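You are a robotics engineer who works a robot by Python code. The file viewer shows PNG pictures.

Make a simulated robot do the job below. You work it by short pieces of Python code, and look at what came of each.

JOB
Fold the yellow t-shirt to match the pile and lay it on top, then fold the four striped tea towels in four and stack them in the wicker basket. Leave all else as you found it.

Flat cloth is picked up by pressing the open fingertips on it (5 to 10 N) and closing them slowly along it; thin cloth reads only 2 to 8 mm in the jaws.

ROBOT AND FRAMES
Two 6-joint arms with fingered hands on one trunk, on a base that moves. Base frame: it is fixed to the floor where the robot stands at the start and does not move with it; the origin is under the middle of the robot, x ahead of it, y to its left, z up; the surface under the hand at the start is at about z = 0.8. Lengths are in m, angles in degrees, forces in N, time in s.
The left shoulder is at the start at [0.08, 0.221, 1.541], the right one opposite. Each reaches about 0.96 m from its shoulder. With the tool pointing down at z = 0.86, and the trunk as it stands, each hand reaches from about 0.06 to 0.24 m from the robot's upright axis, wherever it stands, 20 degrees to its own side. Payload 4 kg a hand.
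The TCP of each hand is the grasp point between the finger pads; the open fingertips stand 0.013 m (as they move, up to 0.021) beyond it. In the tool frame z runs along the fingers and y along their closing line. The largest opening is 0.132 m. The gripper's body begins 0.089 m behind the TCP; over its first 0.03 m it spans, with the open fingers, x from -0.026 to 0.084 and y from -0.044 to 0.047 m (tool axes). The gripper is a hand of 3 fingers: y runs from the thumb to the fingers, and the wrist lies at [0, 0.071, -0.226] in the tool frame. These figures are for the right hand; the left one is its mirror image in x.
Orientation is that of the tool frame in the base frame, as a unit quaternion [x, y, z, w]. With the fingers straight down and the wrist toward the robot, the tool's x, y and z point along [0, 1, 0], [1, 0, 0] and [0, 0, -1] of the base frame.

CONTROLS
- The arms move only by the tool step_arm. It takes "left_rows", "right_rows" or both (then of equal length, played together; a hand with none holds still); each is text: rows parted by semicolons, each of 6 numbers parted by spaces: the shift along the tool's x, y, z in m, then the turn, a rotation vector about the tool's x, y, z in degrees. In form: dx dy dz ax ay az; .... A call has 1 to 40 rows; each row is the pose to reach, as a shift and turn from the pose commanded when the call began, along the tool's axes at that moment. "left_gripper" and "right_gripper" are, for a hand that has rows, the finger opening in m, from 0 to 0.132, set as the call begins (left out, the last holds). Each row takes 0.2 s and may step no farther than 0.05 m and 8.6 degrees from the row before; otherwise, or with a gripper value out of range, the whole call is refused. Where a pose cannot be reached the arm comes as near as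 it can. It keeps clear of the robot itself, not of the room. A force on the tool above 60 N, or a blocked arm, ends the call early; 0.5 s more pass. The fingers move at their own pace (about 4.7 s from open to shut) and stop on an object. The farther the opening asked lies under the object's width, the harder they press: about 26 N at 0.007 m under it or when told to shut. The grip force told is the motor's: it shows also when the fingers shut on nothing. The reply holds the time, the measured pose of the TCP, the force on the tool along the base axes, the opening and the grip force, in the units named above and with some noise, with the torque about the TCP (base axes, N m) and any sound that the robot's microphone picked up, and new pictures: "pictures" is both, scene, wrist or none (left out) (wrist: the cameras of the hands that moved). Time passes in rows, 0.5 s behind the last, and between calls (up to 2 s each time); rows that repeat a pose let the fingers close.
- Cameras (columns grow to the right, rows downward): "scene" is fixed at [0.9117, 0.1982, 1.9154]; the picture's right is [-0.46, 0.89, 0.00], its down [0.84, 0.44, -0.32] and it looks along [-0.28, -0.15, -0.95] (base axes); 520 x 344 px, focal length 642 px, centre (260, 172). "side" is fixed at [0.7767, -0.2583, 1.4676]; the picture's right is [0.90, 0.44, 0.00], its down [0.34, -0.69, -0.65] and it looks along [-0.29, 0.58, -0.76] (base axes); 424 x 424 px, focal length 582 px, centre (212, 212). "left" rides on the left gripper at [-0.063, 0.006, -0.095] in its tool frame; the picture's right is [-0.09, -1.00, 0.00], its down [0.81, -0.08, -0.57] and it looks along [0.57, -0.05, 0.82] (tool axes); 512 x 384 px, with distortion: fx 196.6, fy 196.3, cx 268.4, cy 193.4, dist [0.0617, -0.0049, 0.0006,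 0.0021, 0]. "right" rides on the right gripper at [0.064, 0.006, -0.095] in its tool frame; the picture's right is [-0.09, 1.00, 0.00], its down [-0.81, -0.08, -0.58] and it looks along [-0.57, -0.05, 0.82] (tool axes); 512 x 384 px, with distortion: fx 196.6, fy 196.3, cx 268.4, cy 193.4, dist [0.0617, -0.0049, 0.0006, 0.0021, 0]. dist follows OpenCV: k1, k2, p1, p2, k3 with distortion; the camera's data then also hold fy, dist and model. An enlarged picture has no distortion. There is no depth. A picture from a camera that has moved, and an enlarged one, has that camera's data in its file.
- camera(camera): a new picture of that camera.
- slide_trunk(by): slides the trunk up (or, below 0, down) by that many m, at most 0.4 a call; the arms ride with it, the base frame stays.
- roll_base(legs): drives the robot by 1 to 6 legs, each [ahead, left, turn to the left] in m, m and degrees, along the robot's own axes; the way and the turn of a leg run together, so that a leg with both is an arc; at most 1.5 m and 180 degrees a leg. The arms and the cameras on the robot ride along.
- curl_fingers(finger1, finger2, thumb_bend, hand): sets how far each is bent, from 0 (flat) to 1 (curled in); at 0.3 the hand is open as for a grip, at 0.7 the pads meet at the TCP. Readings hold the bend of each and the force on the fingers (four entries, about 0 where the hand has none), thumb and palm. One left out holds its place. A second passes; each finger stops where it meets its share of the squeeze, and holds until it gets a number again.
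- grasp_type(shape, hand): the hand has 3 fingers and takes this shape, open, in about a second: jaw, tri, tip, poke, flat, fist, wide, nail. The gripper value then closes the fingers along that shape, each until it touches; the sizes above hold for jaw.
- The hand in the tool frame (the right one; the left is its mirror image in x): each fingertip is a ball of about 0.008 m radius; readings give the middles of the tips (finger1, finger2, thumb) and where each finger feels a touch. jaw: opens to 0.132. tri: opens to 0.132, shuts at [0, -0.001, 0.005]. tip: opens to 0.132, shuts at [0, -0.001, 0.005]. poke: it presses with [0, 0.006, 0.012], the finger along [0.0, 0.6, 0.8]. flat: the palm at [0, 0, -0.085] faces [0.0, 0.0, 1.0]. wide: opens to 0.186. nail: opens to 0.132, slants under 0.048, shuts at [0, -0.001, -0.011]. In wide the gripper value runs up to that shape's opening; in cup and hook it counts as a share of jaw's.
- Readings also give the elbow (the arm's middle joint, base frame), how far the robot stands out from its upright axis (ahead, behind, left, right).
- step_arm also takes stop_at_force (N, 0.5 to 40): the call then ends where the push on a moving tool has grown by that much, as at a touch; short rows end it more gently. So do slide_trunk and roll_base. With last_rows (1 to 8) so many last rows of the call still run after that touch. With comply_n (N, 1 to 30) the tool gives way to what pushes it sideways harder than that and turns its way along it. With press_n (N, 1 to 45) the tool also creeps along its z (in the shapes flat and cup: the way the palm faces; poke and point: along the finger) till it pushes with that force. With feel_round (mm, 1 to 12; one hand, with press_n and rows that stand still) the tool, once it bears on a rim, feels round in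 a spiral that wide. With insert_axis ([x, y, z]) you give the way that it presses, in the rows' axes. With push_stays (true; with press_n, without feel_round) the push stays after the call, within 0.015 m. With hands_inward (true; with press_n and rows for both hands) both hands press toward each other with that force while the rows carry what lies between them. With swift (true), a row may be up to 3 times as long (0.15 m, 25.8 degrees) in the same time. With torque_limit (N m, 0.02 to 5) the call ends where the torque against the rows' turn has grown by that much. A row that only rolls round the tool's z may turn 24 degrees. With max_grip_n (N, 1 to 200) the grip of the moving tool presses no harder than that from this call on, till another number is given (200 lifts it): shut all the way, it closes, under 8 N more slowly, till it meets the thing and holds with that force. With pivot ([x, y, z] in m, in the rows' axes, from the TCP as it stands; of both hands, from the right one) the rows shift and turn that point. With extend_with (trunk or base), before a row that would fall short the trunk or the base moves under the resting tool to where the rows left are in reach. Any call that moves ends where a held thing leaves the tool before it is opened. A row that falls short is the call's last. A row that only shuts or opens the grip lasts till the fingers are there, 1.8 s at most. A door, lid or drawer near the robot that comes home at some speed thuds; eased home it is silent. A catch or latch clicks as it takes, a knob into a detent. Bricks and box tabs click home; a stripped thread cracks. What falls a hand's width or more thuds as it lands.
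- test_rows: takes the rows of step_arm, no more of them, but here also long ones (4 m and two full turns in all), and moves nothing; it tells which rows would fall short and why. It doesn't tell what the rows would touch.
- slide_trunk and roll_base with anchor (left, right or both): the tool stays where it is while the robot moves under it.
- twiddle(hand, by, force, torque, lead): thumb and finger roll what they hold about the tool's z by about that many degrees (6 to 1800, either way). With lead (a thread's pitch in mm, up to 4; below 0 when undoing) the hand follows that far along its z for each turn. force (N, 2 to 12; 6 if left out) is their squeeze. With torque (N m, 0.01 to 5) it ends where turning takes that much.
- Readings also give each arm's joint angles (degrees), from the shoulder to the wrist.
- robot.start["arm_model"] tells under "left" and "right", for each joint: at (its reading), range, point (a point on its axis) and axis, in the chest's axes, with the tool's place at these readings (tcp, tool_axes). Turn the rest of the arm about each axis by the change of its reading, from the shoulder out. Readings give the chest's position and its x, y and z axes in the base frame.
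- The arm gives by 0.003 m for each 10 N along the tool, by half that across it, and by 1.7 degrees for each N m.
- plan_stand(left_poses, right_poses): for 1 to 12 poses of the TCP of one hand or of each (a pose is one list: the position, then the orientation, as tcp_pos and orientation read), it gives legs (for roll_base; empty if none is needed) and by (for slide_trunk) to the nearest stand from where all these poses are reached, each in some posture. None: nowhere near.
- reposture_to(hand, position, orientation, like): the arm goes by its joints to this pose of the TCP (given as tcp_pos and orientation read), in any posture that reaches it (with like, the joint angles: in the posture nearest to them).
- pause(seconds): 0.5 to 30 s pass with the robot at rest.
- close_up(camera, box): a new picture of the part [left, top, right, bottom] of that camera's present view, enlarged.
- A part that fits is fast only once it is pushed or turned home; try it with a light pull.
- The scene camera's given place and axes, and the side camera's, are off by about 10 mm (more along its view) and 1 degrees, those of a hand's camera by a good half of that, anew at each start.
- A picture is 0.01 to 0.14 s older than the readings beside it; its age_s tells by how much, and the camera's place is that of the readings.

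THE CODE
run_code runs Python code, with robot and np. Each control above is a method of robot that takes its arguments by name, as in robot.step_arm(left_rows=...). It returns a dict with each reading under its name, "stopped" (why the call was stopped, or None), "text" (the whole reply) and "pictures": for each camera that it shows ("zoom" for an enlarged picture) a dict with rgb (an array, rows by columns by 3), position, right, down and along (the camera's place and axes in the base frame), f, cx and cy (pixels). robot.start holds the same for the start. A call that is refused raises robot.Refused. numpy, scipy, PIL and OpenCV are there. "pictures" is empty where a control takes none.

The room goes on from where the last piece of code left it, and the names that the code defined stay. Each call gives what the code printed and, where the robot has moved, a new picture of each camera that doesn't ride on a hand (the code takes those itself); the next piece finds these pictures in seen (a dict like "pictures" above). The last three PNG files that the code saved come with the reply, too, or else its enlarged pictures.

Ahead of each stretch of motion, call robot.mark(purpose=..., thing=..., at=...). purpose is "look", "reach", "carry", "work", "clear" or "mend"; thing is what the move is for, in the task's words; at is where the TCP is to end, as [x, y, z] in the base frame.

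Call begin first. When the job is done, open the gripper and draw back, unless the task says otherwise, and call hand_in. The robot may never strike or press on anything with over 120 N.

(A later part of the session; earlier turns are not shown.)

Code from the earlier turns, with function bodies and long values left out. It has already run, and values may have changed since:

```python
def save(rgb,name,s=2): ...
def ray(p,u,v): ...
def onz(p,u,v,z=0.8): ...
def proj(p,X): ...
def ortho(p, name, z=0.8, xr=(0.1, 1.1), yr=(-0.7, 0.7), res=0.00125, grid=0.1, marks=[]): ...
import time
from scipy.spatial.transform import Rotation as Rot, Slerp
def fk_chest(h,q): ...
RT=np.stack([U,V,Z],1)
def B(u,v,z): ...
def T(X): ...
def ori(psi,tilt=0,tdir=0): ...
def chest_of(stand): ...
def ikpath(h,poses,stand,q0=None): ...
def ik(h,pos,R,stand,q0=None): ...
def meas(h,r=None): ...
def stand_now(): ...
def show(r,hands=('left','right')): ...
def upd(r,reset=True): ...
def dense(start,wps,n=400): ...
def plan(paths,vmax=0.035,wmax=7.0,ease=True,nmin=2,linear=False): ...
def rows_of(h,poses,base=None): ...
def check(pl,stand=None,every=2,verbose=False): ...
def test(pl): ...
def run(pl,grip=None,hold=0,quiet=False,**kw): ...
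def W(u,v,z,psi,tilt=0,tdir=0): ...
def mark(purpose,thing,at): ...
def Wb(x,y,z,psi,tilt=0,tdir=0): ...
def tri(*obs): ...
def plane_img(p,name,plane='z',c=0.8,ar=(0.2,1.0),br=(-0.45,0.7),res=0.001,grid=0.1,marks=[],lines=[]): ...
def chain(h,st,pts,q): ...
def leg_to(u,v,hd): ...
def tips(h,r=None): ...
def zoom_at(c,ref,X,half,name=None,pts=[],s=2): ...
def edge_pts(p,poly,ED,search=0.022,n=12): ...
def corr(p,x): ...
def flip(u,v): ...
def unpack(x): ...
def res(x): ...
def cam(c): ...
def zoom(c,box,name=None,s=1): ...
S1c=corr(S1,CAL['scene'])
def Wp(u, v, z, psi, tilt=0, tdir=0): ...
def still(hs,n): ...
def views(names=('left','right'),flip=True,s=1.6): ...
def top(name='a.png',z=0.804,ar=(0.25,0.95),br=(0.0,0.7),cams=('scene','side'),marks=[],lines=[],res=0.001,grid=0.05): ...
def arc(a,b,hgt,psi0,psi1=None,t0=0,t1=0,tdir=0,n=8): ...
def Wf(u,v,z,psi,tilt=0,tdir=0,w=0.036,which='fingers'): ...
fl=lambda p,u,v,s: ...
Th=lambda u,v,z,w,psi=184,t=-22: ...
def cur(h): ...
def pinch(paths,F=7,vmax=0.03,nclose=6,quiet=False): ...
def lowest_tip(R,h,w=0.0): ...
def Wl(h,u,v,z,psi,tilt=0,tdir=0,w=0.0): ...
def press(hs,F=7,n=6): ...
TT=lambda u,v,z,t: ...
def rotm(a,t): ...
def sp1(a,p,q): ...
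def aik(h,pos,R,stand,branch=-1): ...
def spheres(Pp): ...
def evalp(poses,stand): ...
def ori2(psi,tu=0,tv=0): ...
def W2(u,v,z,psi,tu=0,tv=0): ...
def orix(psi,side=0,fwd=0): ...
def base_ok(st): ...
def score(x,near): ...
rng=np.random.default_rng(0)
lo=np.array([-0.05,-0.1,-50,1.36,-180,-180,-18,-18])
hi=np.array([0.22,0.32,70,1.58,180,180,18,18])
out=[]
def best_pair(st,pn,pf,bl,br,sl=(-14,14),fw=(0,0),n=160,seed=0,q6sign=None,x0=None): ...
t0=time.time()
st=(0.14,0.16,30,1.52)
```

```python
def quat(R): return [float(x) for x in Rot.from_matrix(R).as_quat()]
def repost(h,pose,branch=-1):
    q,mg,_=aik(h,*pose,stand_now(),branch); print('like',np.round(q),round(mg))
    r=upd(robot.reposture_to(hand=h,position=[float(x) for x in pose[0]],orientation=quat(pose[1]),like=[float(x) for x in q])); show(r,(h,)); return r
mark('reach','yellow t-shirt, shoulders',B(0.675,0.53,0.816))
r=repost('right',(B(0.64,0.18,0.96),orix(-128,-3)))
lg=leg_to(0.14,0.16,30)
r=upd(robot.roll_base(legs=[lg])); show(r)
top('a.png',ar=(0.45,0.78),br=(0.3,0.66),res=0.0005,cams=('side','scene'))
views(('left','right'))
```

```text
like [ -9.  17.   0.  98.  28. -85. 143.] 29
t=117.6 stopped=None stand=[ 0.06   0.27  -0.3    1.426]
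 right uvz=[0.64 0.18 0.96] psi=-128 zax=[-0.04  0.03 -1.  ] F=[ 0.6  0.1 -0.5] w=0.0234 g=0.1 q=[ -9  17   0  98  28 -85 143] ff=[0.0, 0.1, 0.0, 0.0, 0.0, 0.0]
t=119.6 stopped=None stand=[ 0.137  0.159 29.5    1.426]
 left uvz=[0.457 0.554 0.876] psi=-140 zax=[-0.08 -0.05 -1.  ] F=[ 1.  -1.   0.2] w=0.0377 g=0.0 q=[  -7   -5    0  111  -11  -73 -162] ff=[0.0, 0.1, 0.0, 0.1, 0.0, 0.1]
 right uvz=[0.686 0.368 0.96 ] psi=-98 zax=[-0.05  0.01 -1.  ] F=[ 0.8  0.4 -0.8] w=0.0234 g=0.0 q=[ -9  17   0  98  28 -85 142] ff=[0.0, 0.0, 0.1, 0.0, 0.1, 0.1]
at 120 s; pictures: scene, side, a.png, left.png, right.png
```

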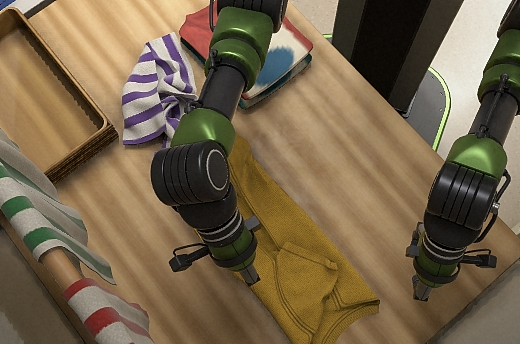

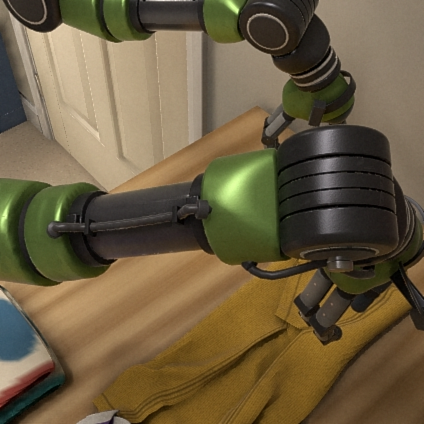

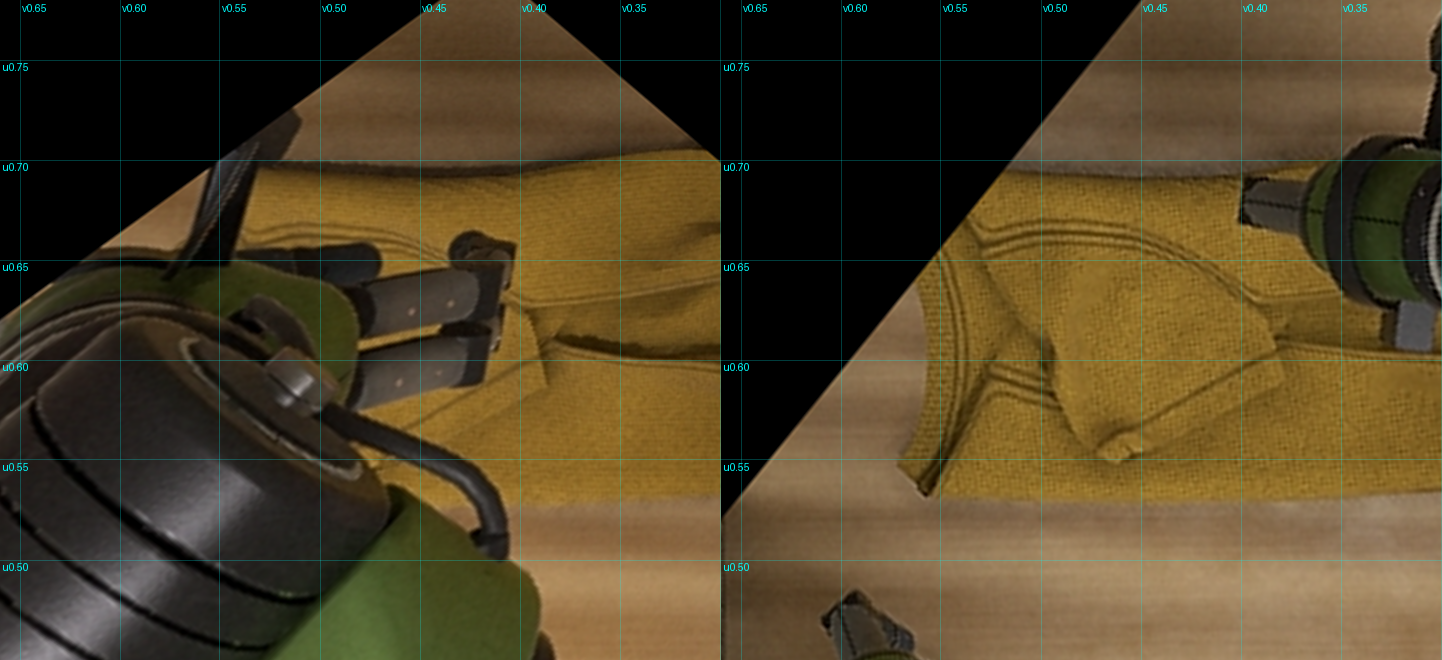

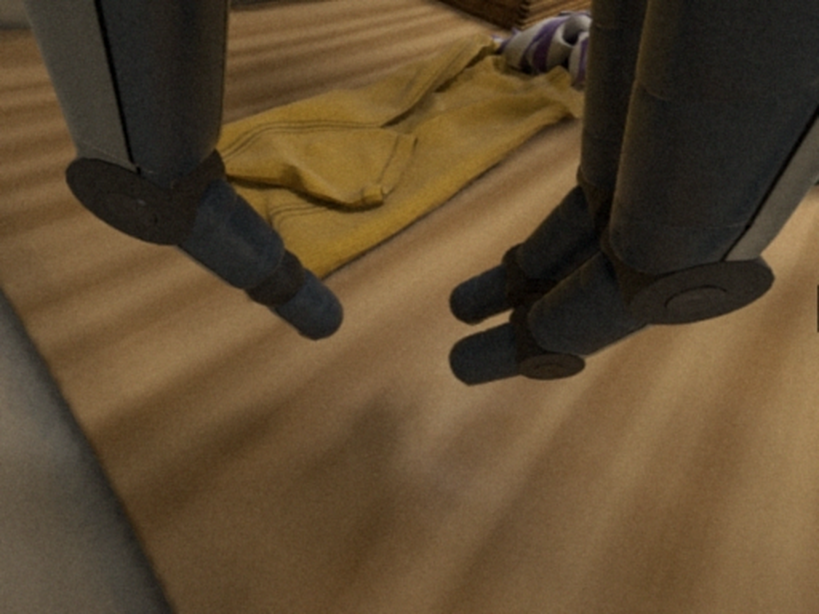

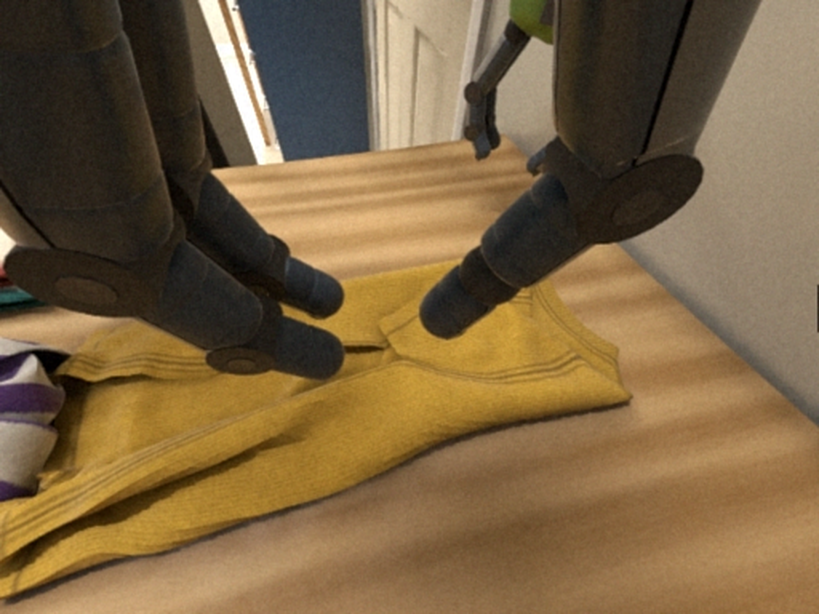

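```python
def Wq(u,v,z,psi,side=0,w=0.03,fwd=0):
    """levelled pinch pose; u,v of the TCP; z = height of the lowest tip middles"""
    lv=-np.degrees(np.arctan2(0.0015+0.012*abs(np.sin(np.radians(side))),w+0.017))
    R=orix(psi,side,lv+fwd)
    zs=[(R@np.array(t))[2] for t in ([0.012,w/2+0.008,0.005],[-0.012,w/2+0.008,0.005],[0,-w/2-0.009,0.0035])]
    return (B(u,v,z-min(zs)),R)
def check(pl,stand=None,verbose=False):
    stand=stand or stand_now(); n=len(next(iter(pl.values()))); o=[];Qs=[]
    for i in range(n):
        poses={h:(pl[h][i] if h in pl else meas(h)) for h in ('left','right')}
        m_,g,wl,Q=evalp(poses,stand); o.append((m_,g,wl)); Qs.append(np.r_[Q['left'],Q['right']])
        if verbose or m_<0 or g<0.0 or wl<0.01: print('  row',i,np.round(o[-1],3),np.round(Q['left']).astype(int),np.round(Q['right']).astype(int))
    o=np.array(o); Qs=np.array(Qs)
    print('rows',n,'joint margin %.0f, arm gap %.3f, wall gap %.3f, largest joint step %.0f'%(*o.min(0),np.abs(np.diff(Qs,axis=0)).max() if n>1 else 0))
aL=Wq(0.556,0.533,0.816,-113,10); aR=Wq(0.674,0.528,0.816,-97,-5)
pl=plan({'left':[(aL[0]+B(-0.02,0,0.05),aL[1]),aL],'right':[(aR[0]+B(0,-0.02,0.06),aR[1]),aR]})
check(pl); test(pl)
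for uv in [(387,88),(452,153)]: print(T(onz(S1c,*uv,0.2)))
print([np.round((aL[1]@np.array(t))[2],4) for t in ([0.012,0.023,0.005],[-0.012,0.023,0.005],[0,-0.024,0.0035])])
```

```text
rows 9 joint margin 12, arm gap 0.049, wall gap 0.032, largest joint step 9
every row is in reach
left fingertips at the last pose, as now bent (base frame): [[0.695, 0.26, 0.816], [0.711, 0.243, 0.82], [0.741, 0.289, 0.815]]
right fingertips at the last pose, as now bent (base frame): [[0.828, 0.197, 0.816], [0.807, 0.209, 0.817], [0.839, 0.239, 0.816]]
[-0.026  0.125  0.2  ]
[-0.031  0.391  0.2  ]
[np.float64(-0.0011), np.float64(-0.0052), np.float64(-0.0053)]
at 120 s; pictures: scene, side
```

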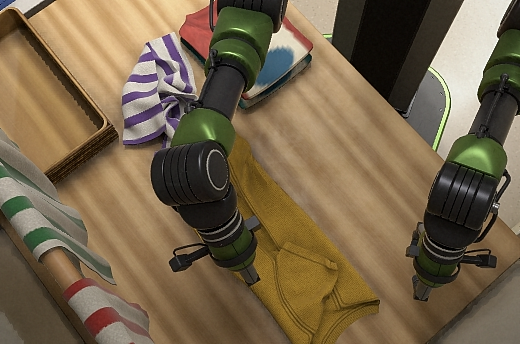

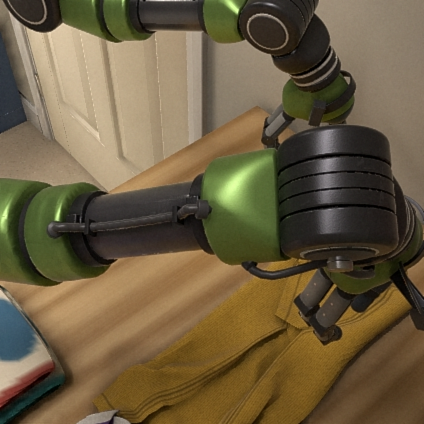

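```python
r=run(pl,grip={'left':0.03,'right':0.03},quiet=True)
r=press(('left','right'),7,5)
r=run(still(('left','right'),6),grip={'left':0.0,'right':0.0},press_n=7)
views(('left','right'))
top('a.png',ar=(0.4,0.8),br=(0.1,0.68),res=0.0008,cams=('scene','side'))
```

```text
t=124.3 stopped=None stand=[ 0.138  0.159 29.5    1.426]
 left uvz=[0.558 0.532 0.818] psi=-113 zax=[ 0.13 -0.14 -0.98] F=[-0.6  0.4  5.4] w=0.0305 g=0.2 q=[ -14    5    0   90  -24  -66 -120] ff=[0.1, 0.1, 0.0, 0.0, 1.4, 0.1]
 right uvz=[0.674 0.529 0.817] psi=-97 zax=[-0.09 -0.04 -0.99] F=[ 0.8 -0.9  7.1] w=0.0298 g=0.0 q=[-22  40   0  37  29 -50 136] ff=[0.1, 0.0, 0.0, 0.0, 0.0, 0.0]
t=127.3 stopped=None stand=[ 0.138  0.159 29.5    1.426]
 left uvz=[0.558 0.531 0.817] psi=-113 zax=[ 0.13 -0.14 -0.98] F=[ 0.8 -2.2  7.2] w=0.0000 g=26.4 q=[ -14    5    0   89  -24  -66 -120] ff=[0.0, 0.0, 0.1, 0.1, 0.1, 0.0]
 right uvz=[0.674 0.529 0.817] psi=-97 zax=[-0.1  -0.04 -0.99] F=[ 0.3 -1.4  7.5] w=0.0000 g=26.6 q=[-22  40   0  36  30 -49 136] ff=[0.0, 0.0, 0.1, 0.0, 0.0, 0.0]
at 127 s; pictures: scene, side, left.png, right.png, a.png
```

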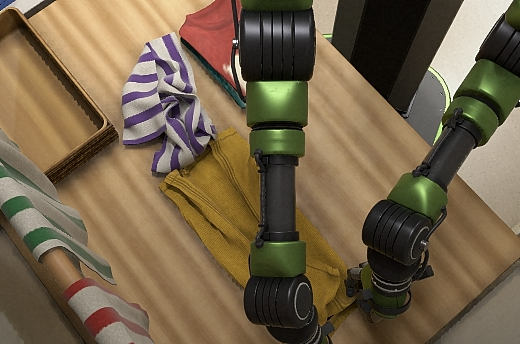

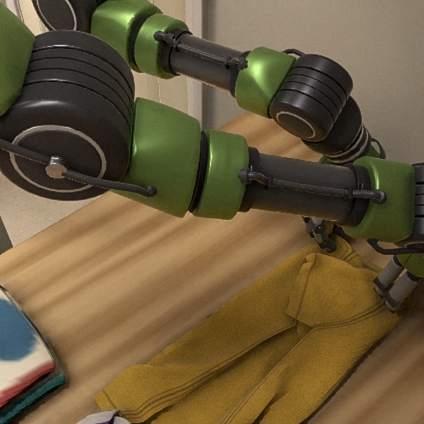

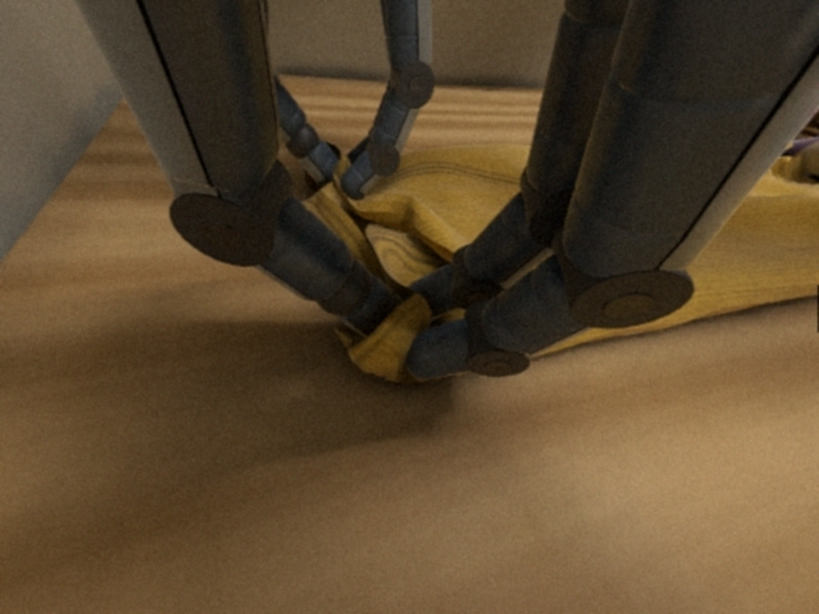

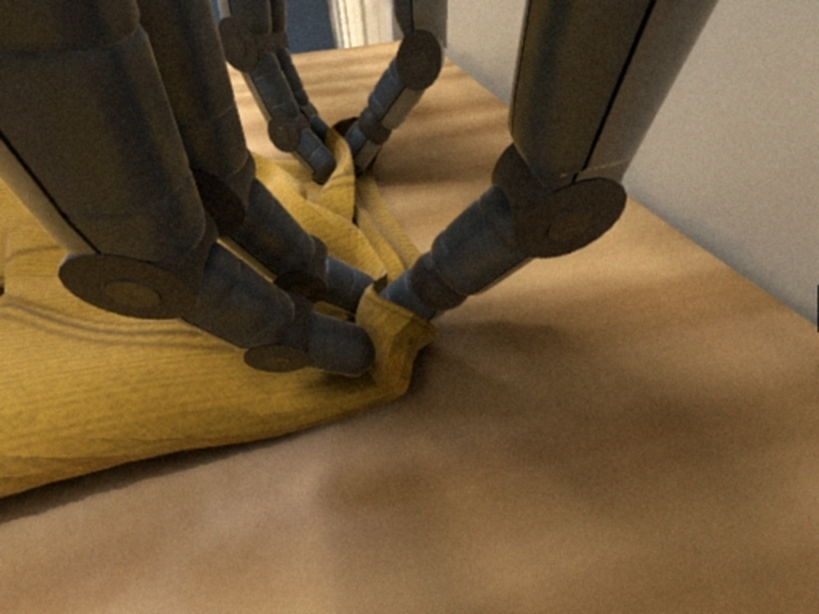

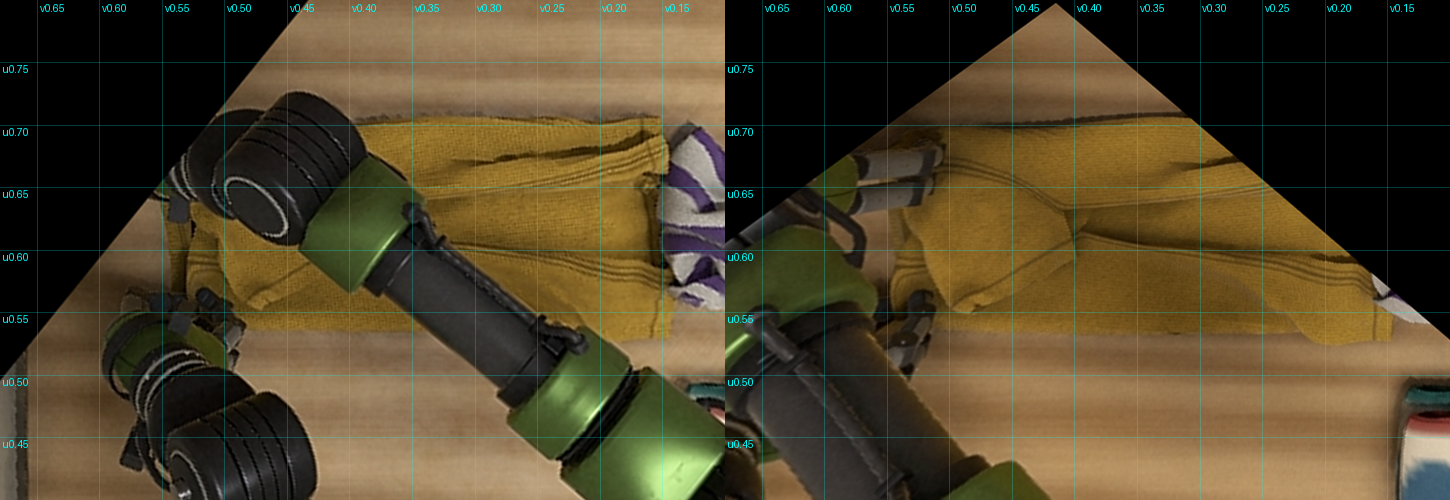

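```python
def Wx(u,v,z,psi,side=0,fwd=0): return (B(u,v,z),orix(psi,side,fwd))
print(np.round(RT.T@orix(-90,0,20),2))
pl=plan({'left':[Wx(0.556,0.553,0.828,-113,10,0),Wx(0.554,0.53,0.885,-113,12,3),Wx(0.554,0.46,0.95,-113,14,6),Wx(0.554,0.385,0.975,-113,16,10)],
         'right':[Wx(0.676,0.551,0.828,-97,-5,0),Wx(0.678,0.528,0.885,-96,-4,3),Wx(0.678,0.458,0.95,-95,-2,6),Wx(0.678,0.383,0.975,-94,0,10)]},vmax=0.022)
check(pl); test(pl)
mark('work','yellow t-shirt, half fold',B(0.678,0.2,0.84))
r=run(pl)
views(('left','right'))
top('a.png',ar=(0.4,0.8),br=(0.1,0.68),res=0.0008,cams=('scene','side'))
```

```text
[[ 1.    0.   -0.  ]
 [ 0.   -0.94  0.34]
 [ 0.   -0.34 -0.94]]
rows 14 joint margin 16, arm gap 0.049, wall gap 0.045, largest joint step 10
every row is in reach
left fingertips at the last pose, as now bent (base frame): [[0.646, 0.136, 0.964], [0.664, 0.12, 0.968], [0.664, 0.138, 0.969]]
right fingertips at the last pose, as now bent (base frame): [[0.78, 0.071, 0.968], [0.76, 0.085, 0.967], [0.776, 0.09, 0.971]]
t=130.9 stopped=None stand=[ 0.138  0.159 29.5    1.426]
 left uvz=[0.555 0.384 0.972] psi=-113 zax=[ 0.32  0.05 -0.95] F=[ 0.9  0.7 -0.4] w=0.0000 g=26.2 q=[ -42    1    0  116  -46  -89 -106] ff=[0.0, 0.0, 0.1, 0.1, 0.1, 0.0]
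 right uvz=[0.677 0.382 0.974] psi=-94 zax=[ 0.01  0.17 -0.99] F=[-0.9  0.1 -0.6] w=0.0000 g=25.6 q=[ -8  13   0 104  35 -80 137] ff=[0.0, 0.1, 0.0, 0.1, 0.0, 0.0]
at 131 s; pictures: scene, side, left.png, right.png, a.png
```

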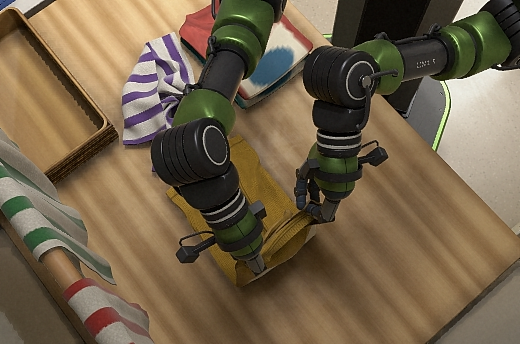

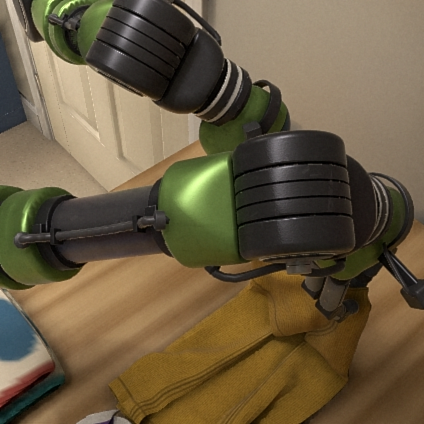

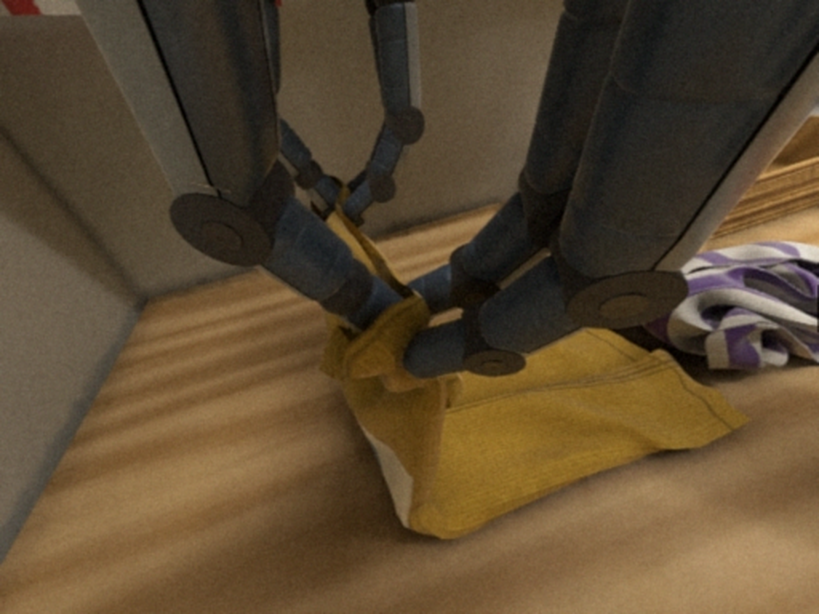

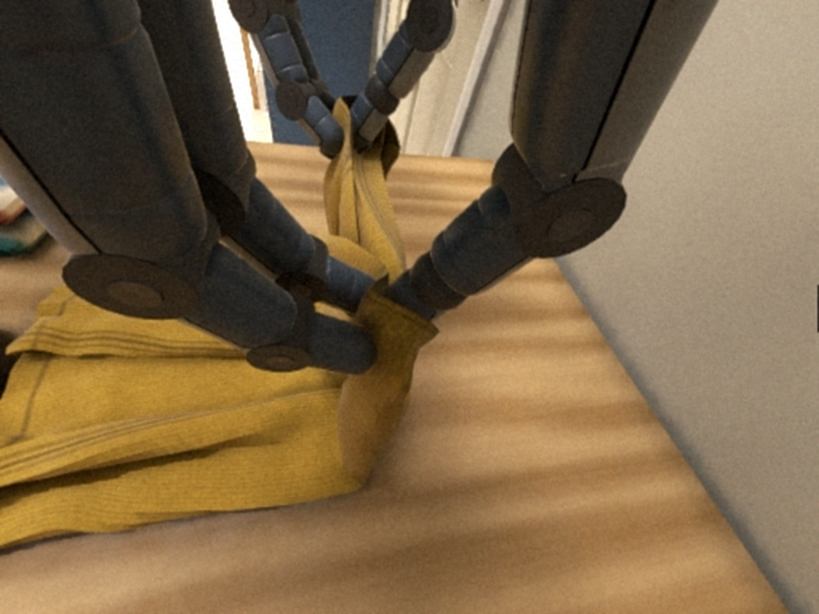

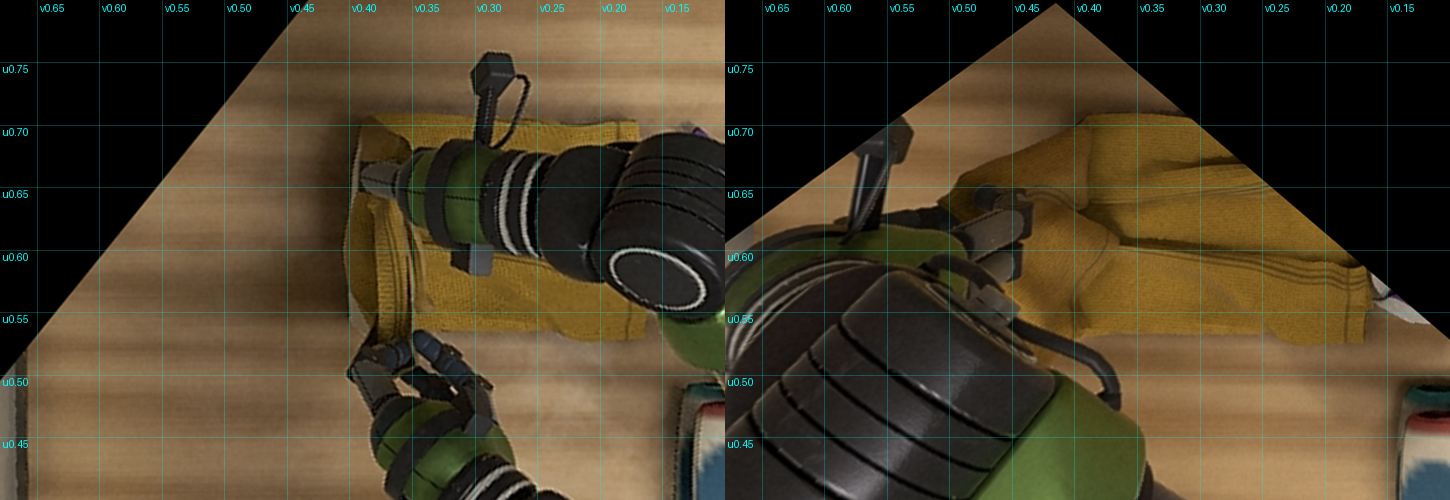

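```python
pl=plan({'left':[Wx(0.555,0.31,0.955,-113,18,12),Wx(0.556,0.245,0.905,-112,20,14),Wx(0.557,0.208,0.842,-110,20,15)],
         'right':[Wx(0.679,0.308,0.955,-93,2,12),Wx(0.680,0.243,0.905,-92,4,14),Wx(0.681,0.206,0.842,-90,5,15)]},vmax=0.022)
check(pl); test(pl)
r=run(pl)
views(('left','right'))
top('a.png',ar=(0.4,0.8),br=(0.1,0.68),res=0.0008,cams=('scene','side'))
```

```text
row 8 [23.236 -0.005  0.198] [-64   5   0  96 -57 -92 -79] [ 12  -3   0 107  49 -81 111]
  row 9 [23.242 -0.017  0.198] [-66   6   0  92 -57 -92 -76] [ 14  -4   0 105  50 -81 107]
  row 10 [23.529 -0.027  0.198] [-67   7   0  87 -58 -91 -72] [ 16  -4   0 103  52 -80 102]
  row 11 [23.934 -0.034  0.198] [-68   8   0  84 -58 -91 -69] [ 17  -4   0 100  53 -80  99]
  row 12 [24.18  -0.036  0.198] [-68   9   0  82 -58 -91 -67] [ 18  -5   0  99  53 -79  98]
rows 13 joint margin 23, arm gap -0.036, wall gap 0.195, largest joint step 5
every row is in reach
left fingertips at the last pose, as now bent (base frame): [[0.581, -0.026, 0.833], [0.598, -0.042, 0.839], [0.597, -0.025, 0.841]]
right fingertips at the last pose, as now bent (base frame): [[0.715, -0.092, 0.836], [0.695, -0.079, 0.833], [0.71, -0.073, 0.839]]
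t=134.5 stopped=None stand=[ 0.138  0.159 29.5    1.426]
 left uvz=[0.557 0.207 0.842] psi=-110 zax=[ 0.4   0.11 -0.91] F=[2.  1.1 0. ] w=0.0000 g=26.2 q=[-68   8   0  83 -58 -91 -68] ff=[0.1, 0.0, 0.0, 0.0, 0.1, 0.0]
 right uvz=[0.681 0.205 0.842] psi=-90 zax=[ 0.08  0.26 -0.96] F=[-1.6 -0.7  0.1] w=0.0000 g=26.2 q=[ 17  -5   0 100  53 -79  98] ff=[0.0, 0.1, 0.1, 0.1, 0.0, 0.0]
at 135 s; pictures: scene, side, left.png, right.png, a.png
```

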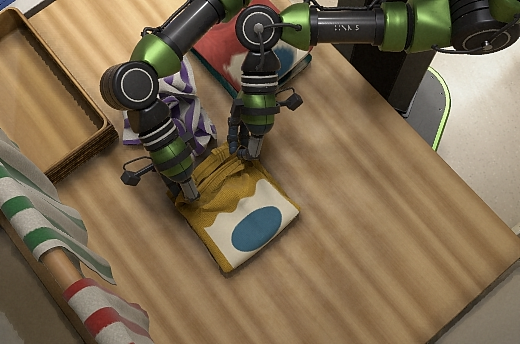

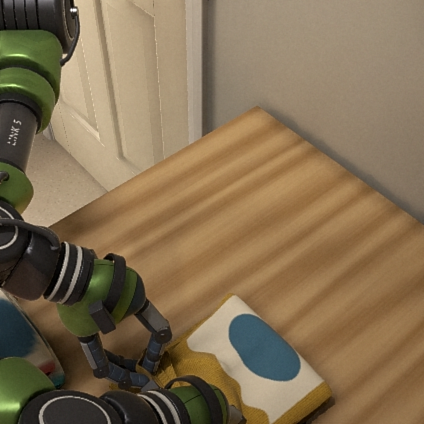

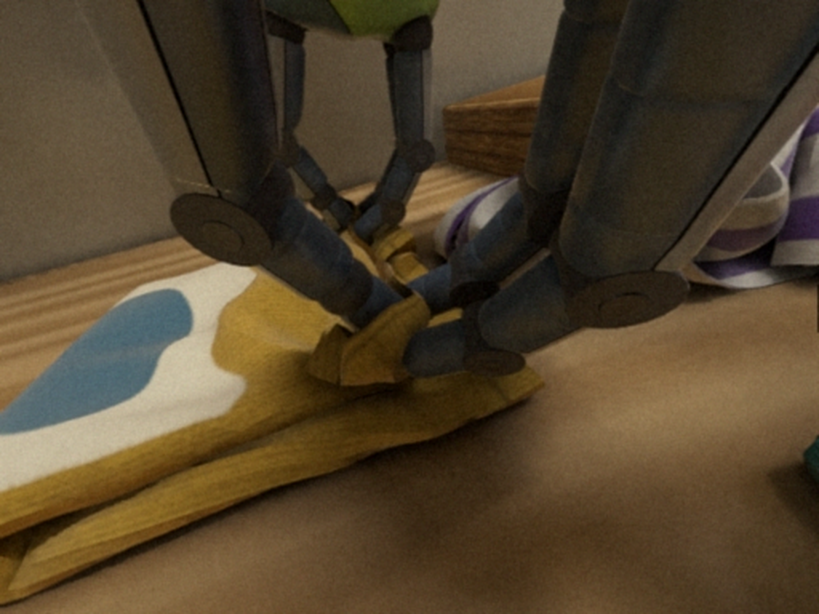

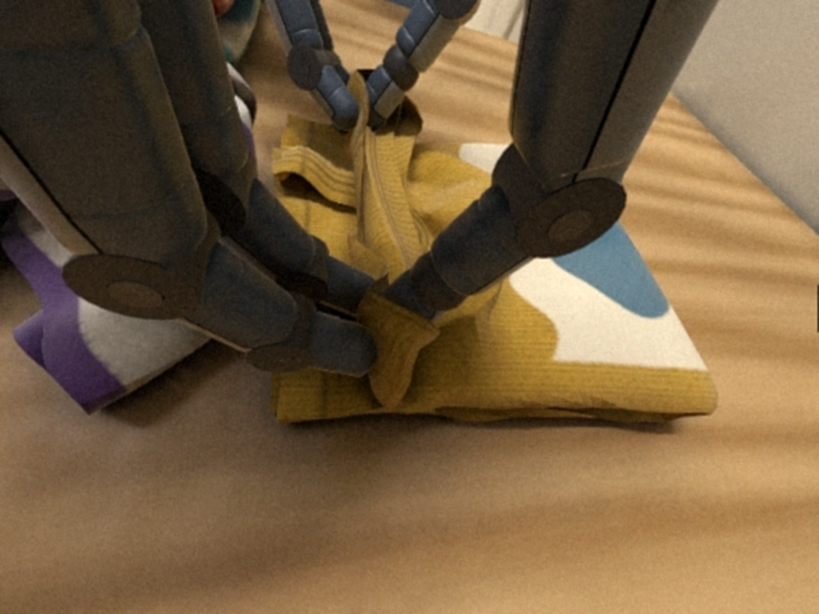

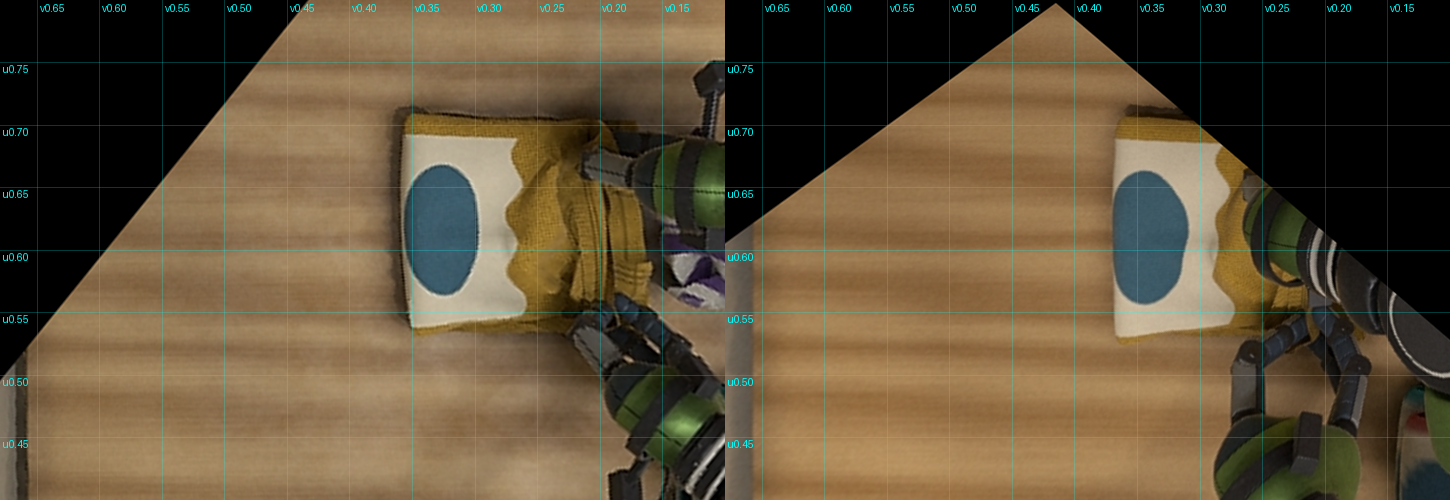

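```python
mark('clear','yellow t-shirt',B(0.681,0.2,0.845))
pl=plan({'left':[Wx(0.555,0.208,0.843,-108,17,0)],'right':[Wx(0.681,0.206,0.843,-90,0,0)]},nmin=5,ease=False)
check(pl)
r=run(pl,grip={'left':0.032,'right':0.032})
views(('left','right'))
zoom('scene',[160,120,320,290],'a.png',2.4)
print([np.round(T(t),3) for t in tips('left')+tips('right')])
```

```text
row 0 [24.271 -0.033  0.196] [-67   9   0  83 -55 -91 -69] [ 16  -4   0  99  50 -80 101]
  row 1 [24.344 -0.029  0.194] [-65   9   0  84 -52 -91 -70] [ 15  -3   0  99  47 -81 104]
  row 2 [24.374 -0.025  0.193] [-64   9   0  86 -49 -91 -71] [ 13  -2   0  99  43 -82 106]
  row 3 [24.362 -0.022  0.191] [-63   8   0  87 -46 -91 -72] [ 12   0   0  99  40 -84 109]
  row 4 [24.314 -0.019  0.189] [-61   8   0  87 -42 -91 -73] [ 10   1   0  98  37 -85 111]
rows 5 joint margin 24, arm gap -0.033, wall gap 0.189, largest joint step 3
t=137.0 stopped=None stand=[ 0.138  0.159 29.5    1.426]
 left uvz=[0.554 0.209 0.843] psi=-108 zax=[ 0.28 -0.09 -0.95] F=[0.1 0.5 0. ] w=0.0323 g=0.1 q=[-61   8   0  89 -43 -90 -73] ff=[0.1, 0.0, 0.1, 0.0, 0.0, 0.0]
 right uvz=[0.681 0.207 0.842] psi=-90 zax=[ 0.01  0.   -1.  ] F=[ 0.7  0.1 -0.4] w=0.0323 g=0.0 q=[  9   1   0  99  37 -84 111] ff=[0.0, 0.0, 0.1, 0.0, 0.0, 0.0]
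[array([0.537, 0.19 , 0.835]), array([0.56 , 0.183, 0.843]), array([0.563, 0.232, 0.84 ]), array([0.693, 0.183, 0.837]), array([0.669, 0.183, 0.837]), array([0.681, 0.233, 0.838])]
at 137 s; pictures: scene, side, left.png, right.png, a.png
```

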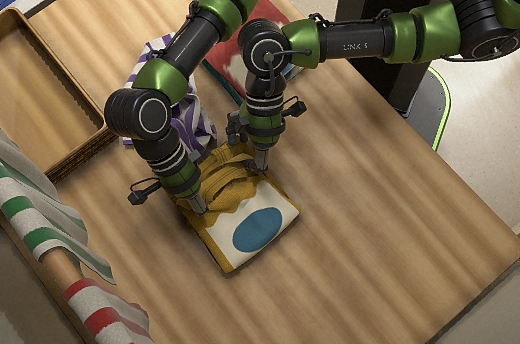

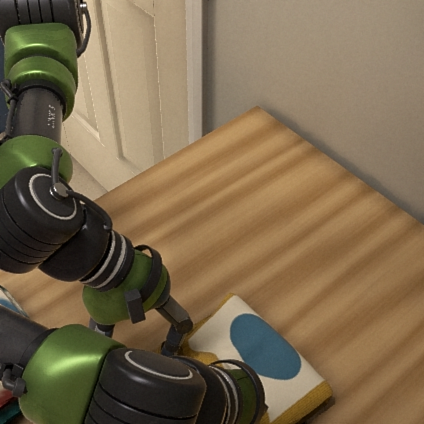

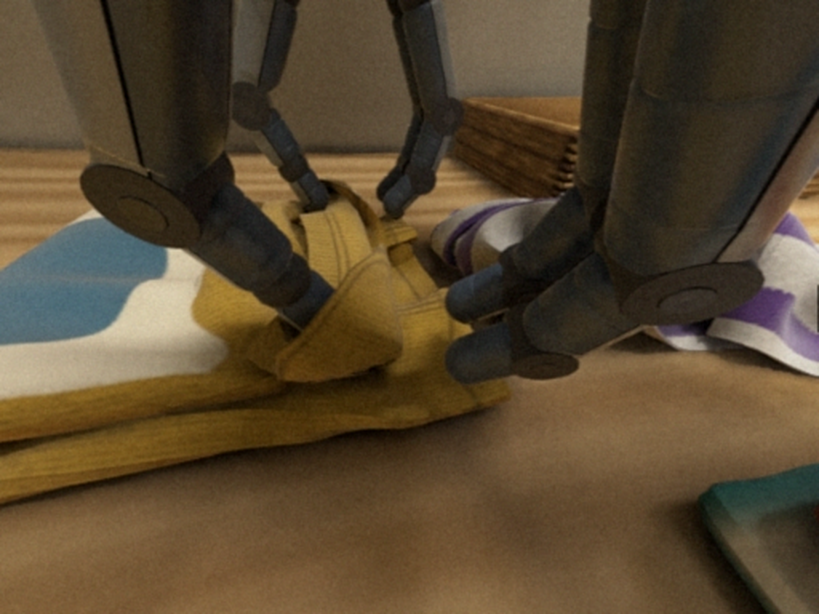

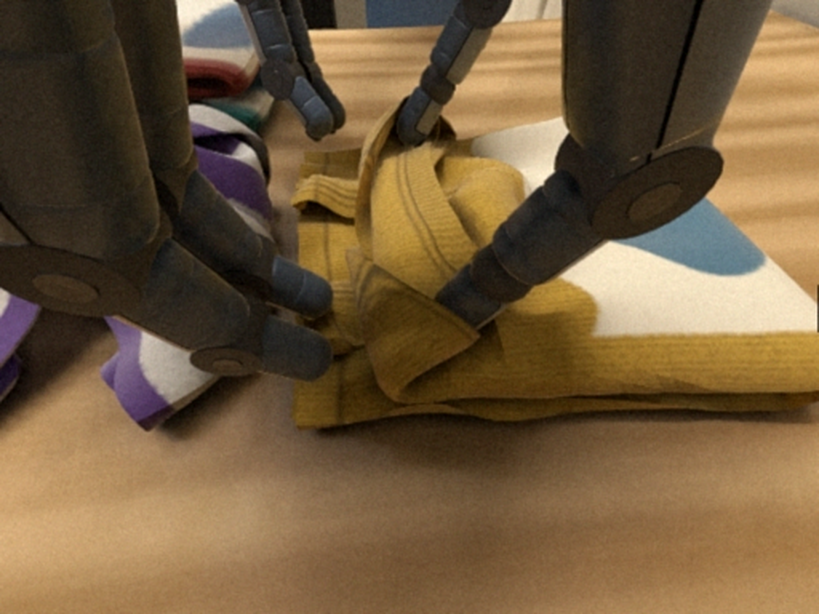

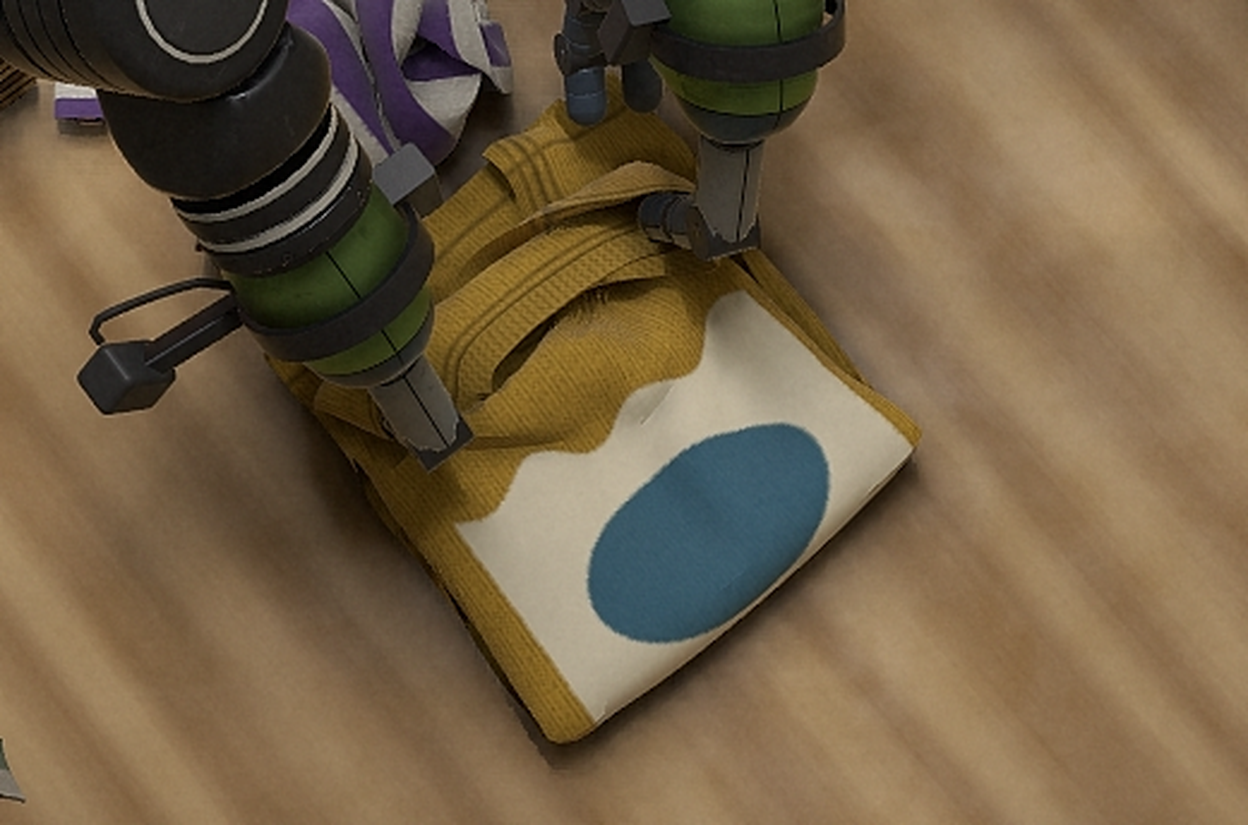

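```python
def Wt(u,v,z,psi,side,fwd,w=0.032):
    R=orix(psi,side,fwd); return (B(u,v,z)-R@np.array([0,-w/2-0.009,0.0035]),R)
pl=plan({'left':[Wt(0.565,0.258,0.845,-108,15,-12),Wt(0.566,0.262,0.831,-108,15,-20),Wt(0.564,0.215,0.831,-108,17,-24),Wt(0.56,0.174,0.830,-108,19,-27),Wt(0.556,0.178,0.875,-110,19,-20)],
         'right':[Wt(0.678,0.258,0.845,-90,-2,-12),Wt(0.677,0.262,0.831,-90,-2,-20),Wt(0.679,0.215,0.831,-90,0,-24),Wt(0.681,0.174,0.830,-90,2,-27),Wt(0.685,0.178,0.875,-90,2,-20)]},vmax=0.014)
check(pl); test(pl)
```

```text
row 0 [24.662 -0.012  0.19 ] [-60   8   0  90 -40 -90 -74] [  8   1   0  98  35 -85 113]
  row 1 [25.021 -0.007  0.189] [-56   7   0  92 -36 -90 -78] [  5   3   0  98  31 -86 117]
  row 2 [25.575 -0.003  0.188] [-52   7   0  93 -30 -89 -81] [  1   6   0  95  26 -88 122]
  row 3 [26.283 -0.002  0.189] [-48   7   0  92 -23 -87 -83] [ -3   8   0  91  20 -89 125]
  row 4 [25.731 -0.002  0.19 ] [-47   6   0  92 -20 -86 -84] [ -4   9   0  90  17 -89 126]
  row 5 [24.94  -0.004  0.19 ] [-48   7   0  92 -19 -86 -82] [ -3   8   0  91  16 -90 125]
  row 6 [24.    -0.007  0.191] [-49   7   0  91 -18 -86 -80] [ -2   7   0  93  15 -91 123]
  row 7 [23.311 -0.01   0.191] [-51   7   0  90 -17 -86 -78] [ -1   6   0  94  14 -92 122]
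  row 8 [22.744 -0.012  0.191] [-52   8   0  90 -17 -85 -76] [  0   5   0  95  13 -92 120]
  row 9 [22.323 -0.015  0.192] [-54   8   0  89 -16 -85 -74] [  2   4   0  96  12 -93 118]
  row 10 [22.337 -0.016  0.193] [-54   8   0  89 -16 -84 -73] [  2   3   0  97  11 -93 118]
  row 11 [21.756 -0.016  0.193] [-56   8   0  91 -18 -86 -73] [  3   3   0  99  13 -93 117]
  row 12 [19.947 -0.014  0.192] [-57   8   0  93 -20 -89 -74] [  4   2   0 102  15 -95 117]
  row 13 [18.173 -0.01   0.19 ] [-57   8   0  95 -22 -91 -75] [  5   3   0 104  17 -97 117]
  row 14 [17.308 -0.008  0.189] [-57   8   0  96 -23 -92 -76] [  6   3   0 105  18 -98 117]
rows 15 joint margin 17, arm gap -0.016, wall gap 0.188, largest joint step 7
every row is in reach
left fingertips at the last pose, as now bent (base frame): [[0.54, -0.083, 0.887], [0.559, -0.097, 0.894], [0.581, -0.056, 0.875]]
right fingertips at the last pose, as now bent (base frame): [[0.693, -0.154, 0.891], [0.671, -0.145, 0.89], [0.7, -0.107, 0.875]]
at 137 s; pictures: scene, side
```

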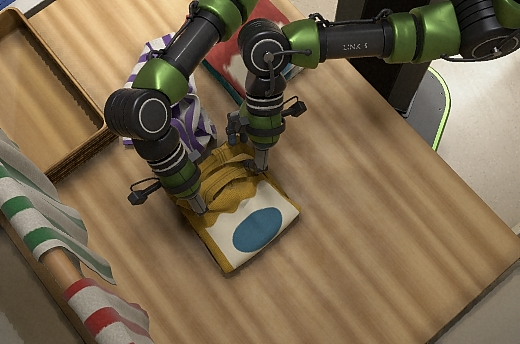

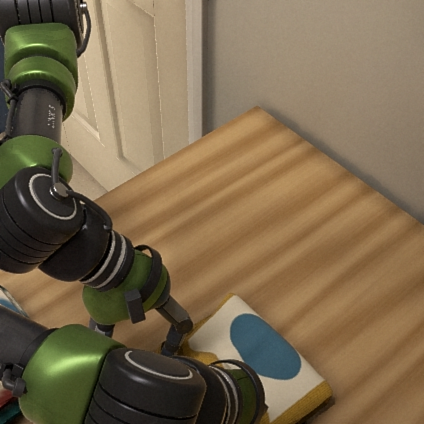

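```python
mark('work','yellow t-shirt, smooth the collar',pl['right'][-1][0])
r=run(pl)
views(('left','right'))
zoom('scene',[160,120,320,290],'a.png',2.4)
```

```text
t=140.5 stopped=None stand=[ 0.138  0.159 29.5    1.426]
 left uvz=[0.547 0.158 0.886] psi=-110 zax=[ 0.19 -0.41 -0.89] F=[ 1.1 -0.4 -0.7] w=0.0323 g=0.0 q=[-57   8   0  97 -23 -92 -76] ff=[0.1, 0.0, 0.0, 0.0, 0.0, 0.0]
 right uvz=[0.685 0.156 0.887] psi=-90 zax=[ 0.03 -0.35 -0.94] F=[ 0.5  0.6 -0.3] w=0.0323 g=0.0 q=[  5   3   0 105  18 -98 117] ff=[0.0, 0.0, 0.1, 0.0, 0.0, 0.0]
at 140 s; pictures: scene, side, left.png, right.png, a.png
```

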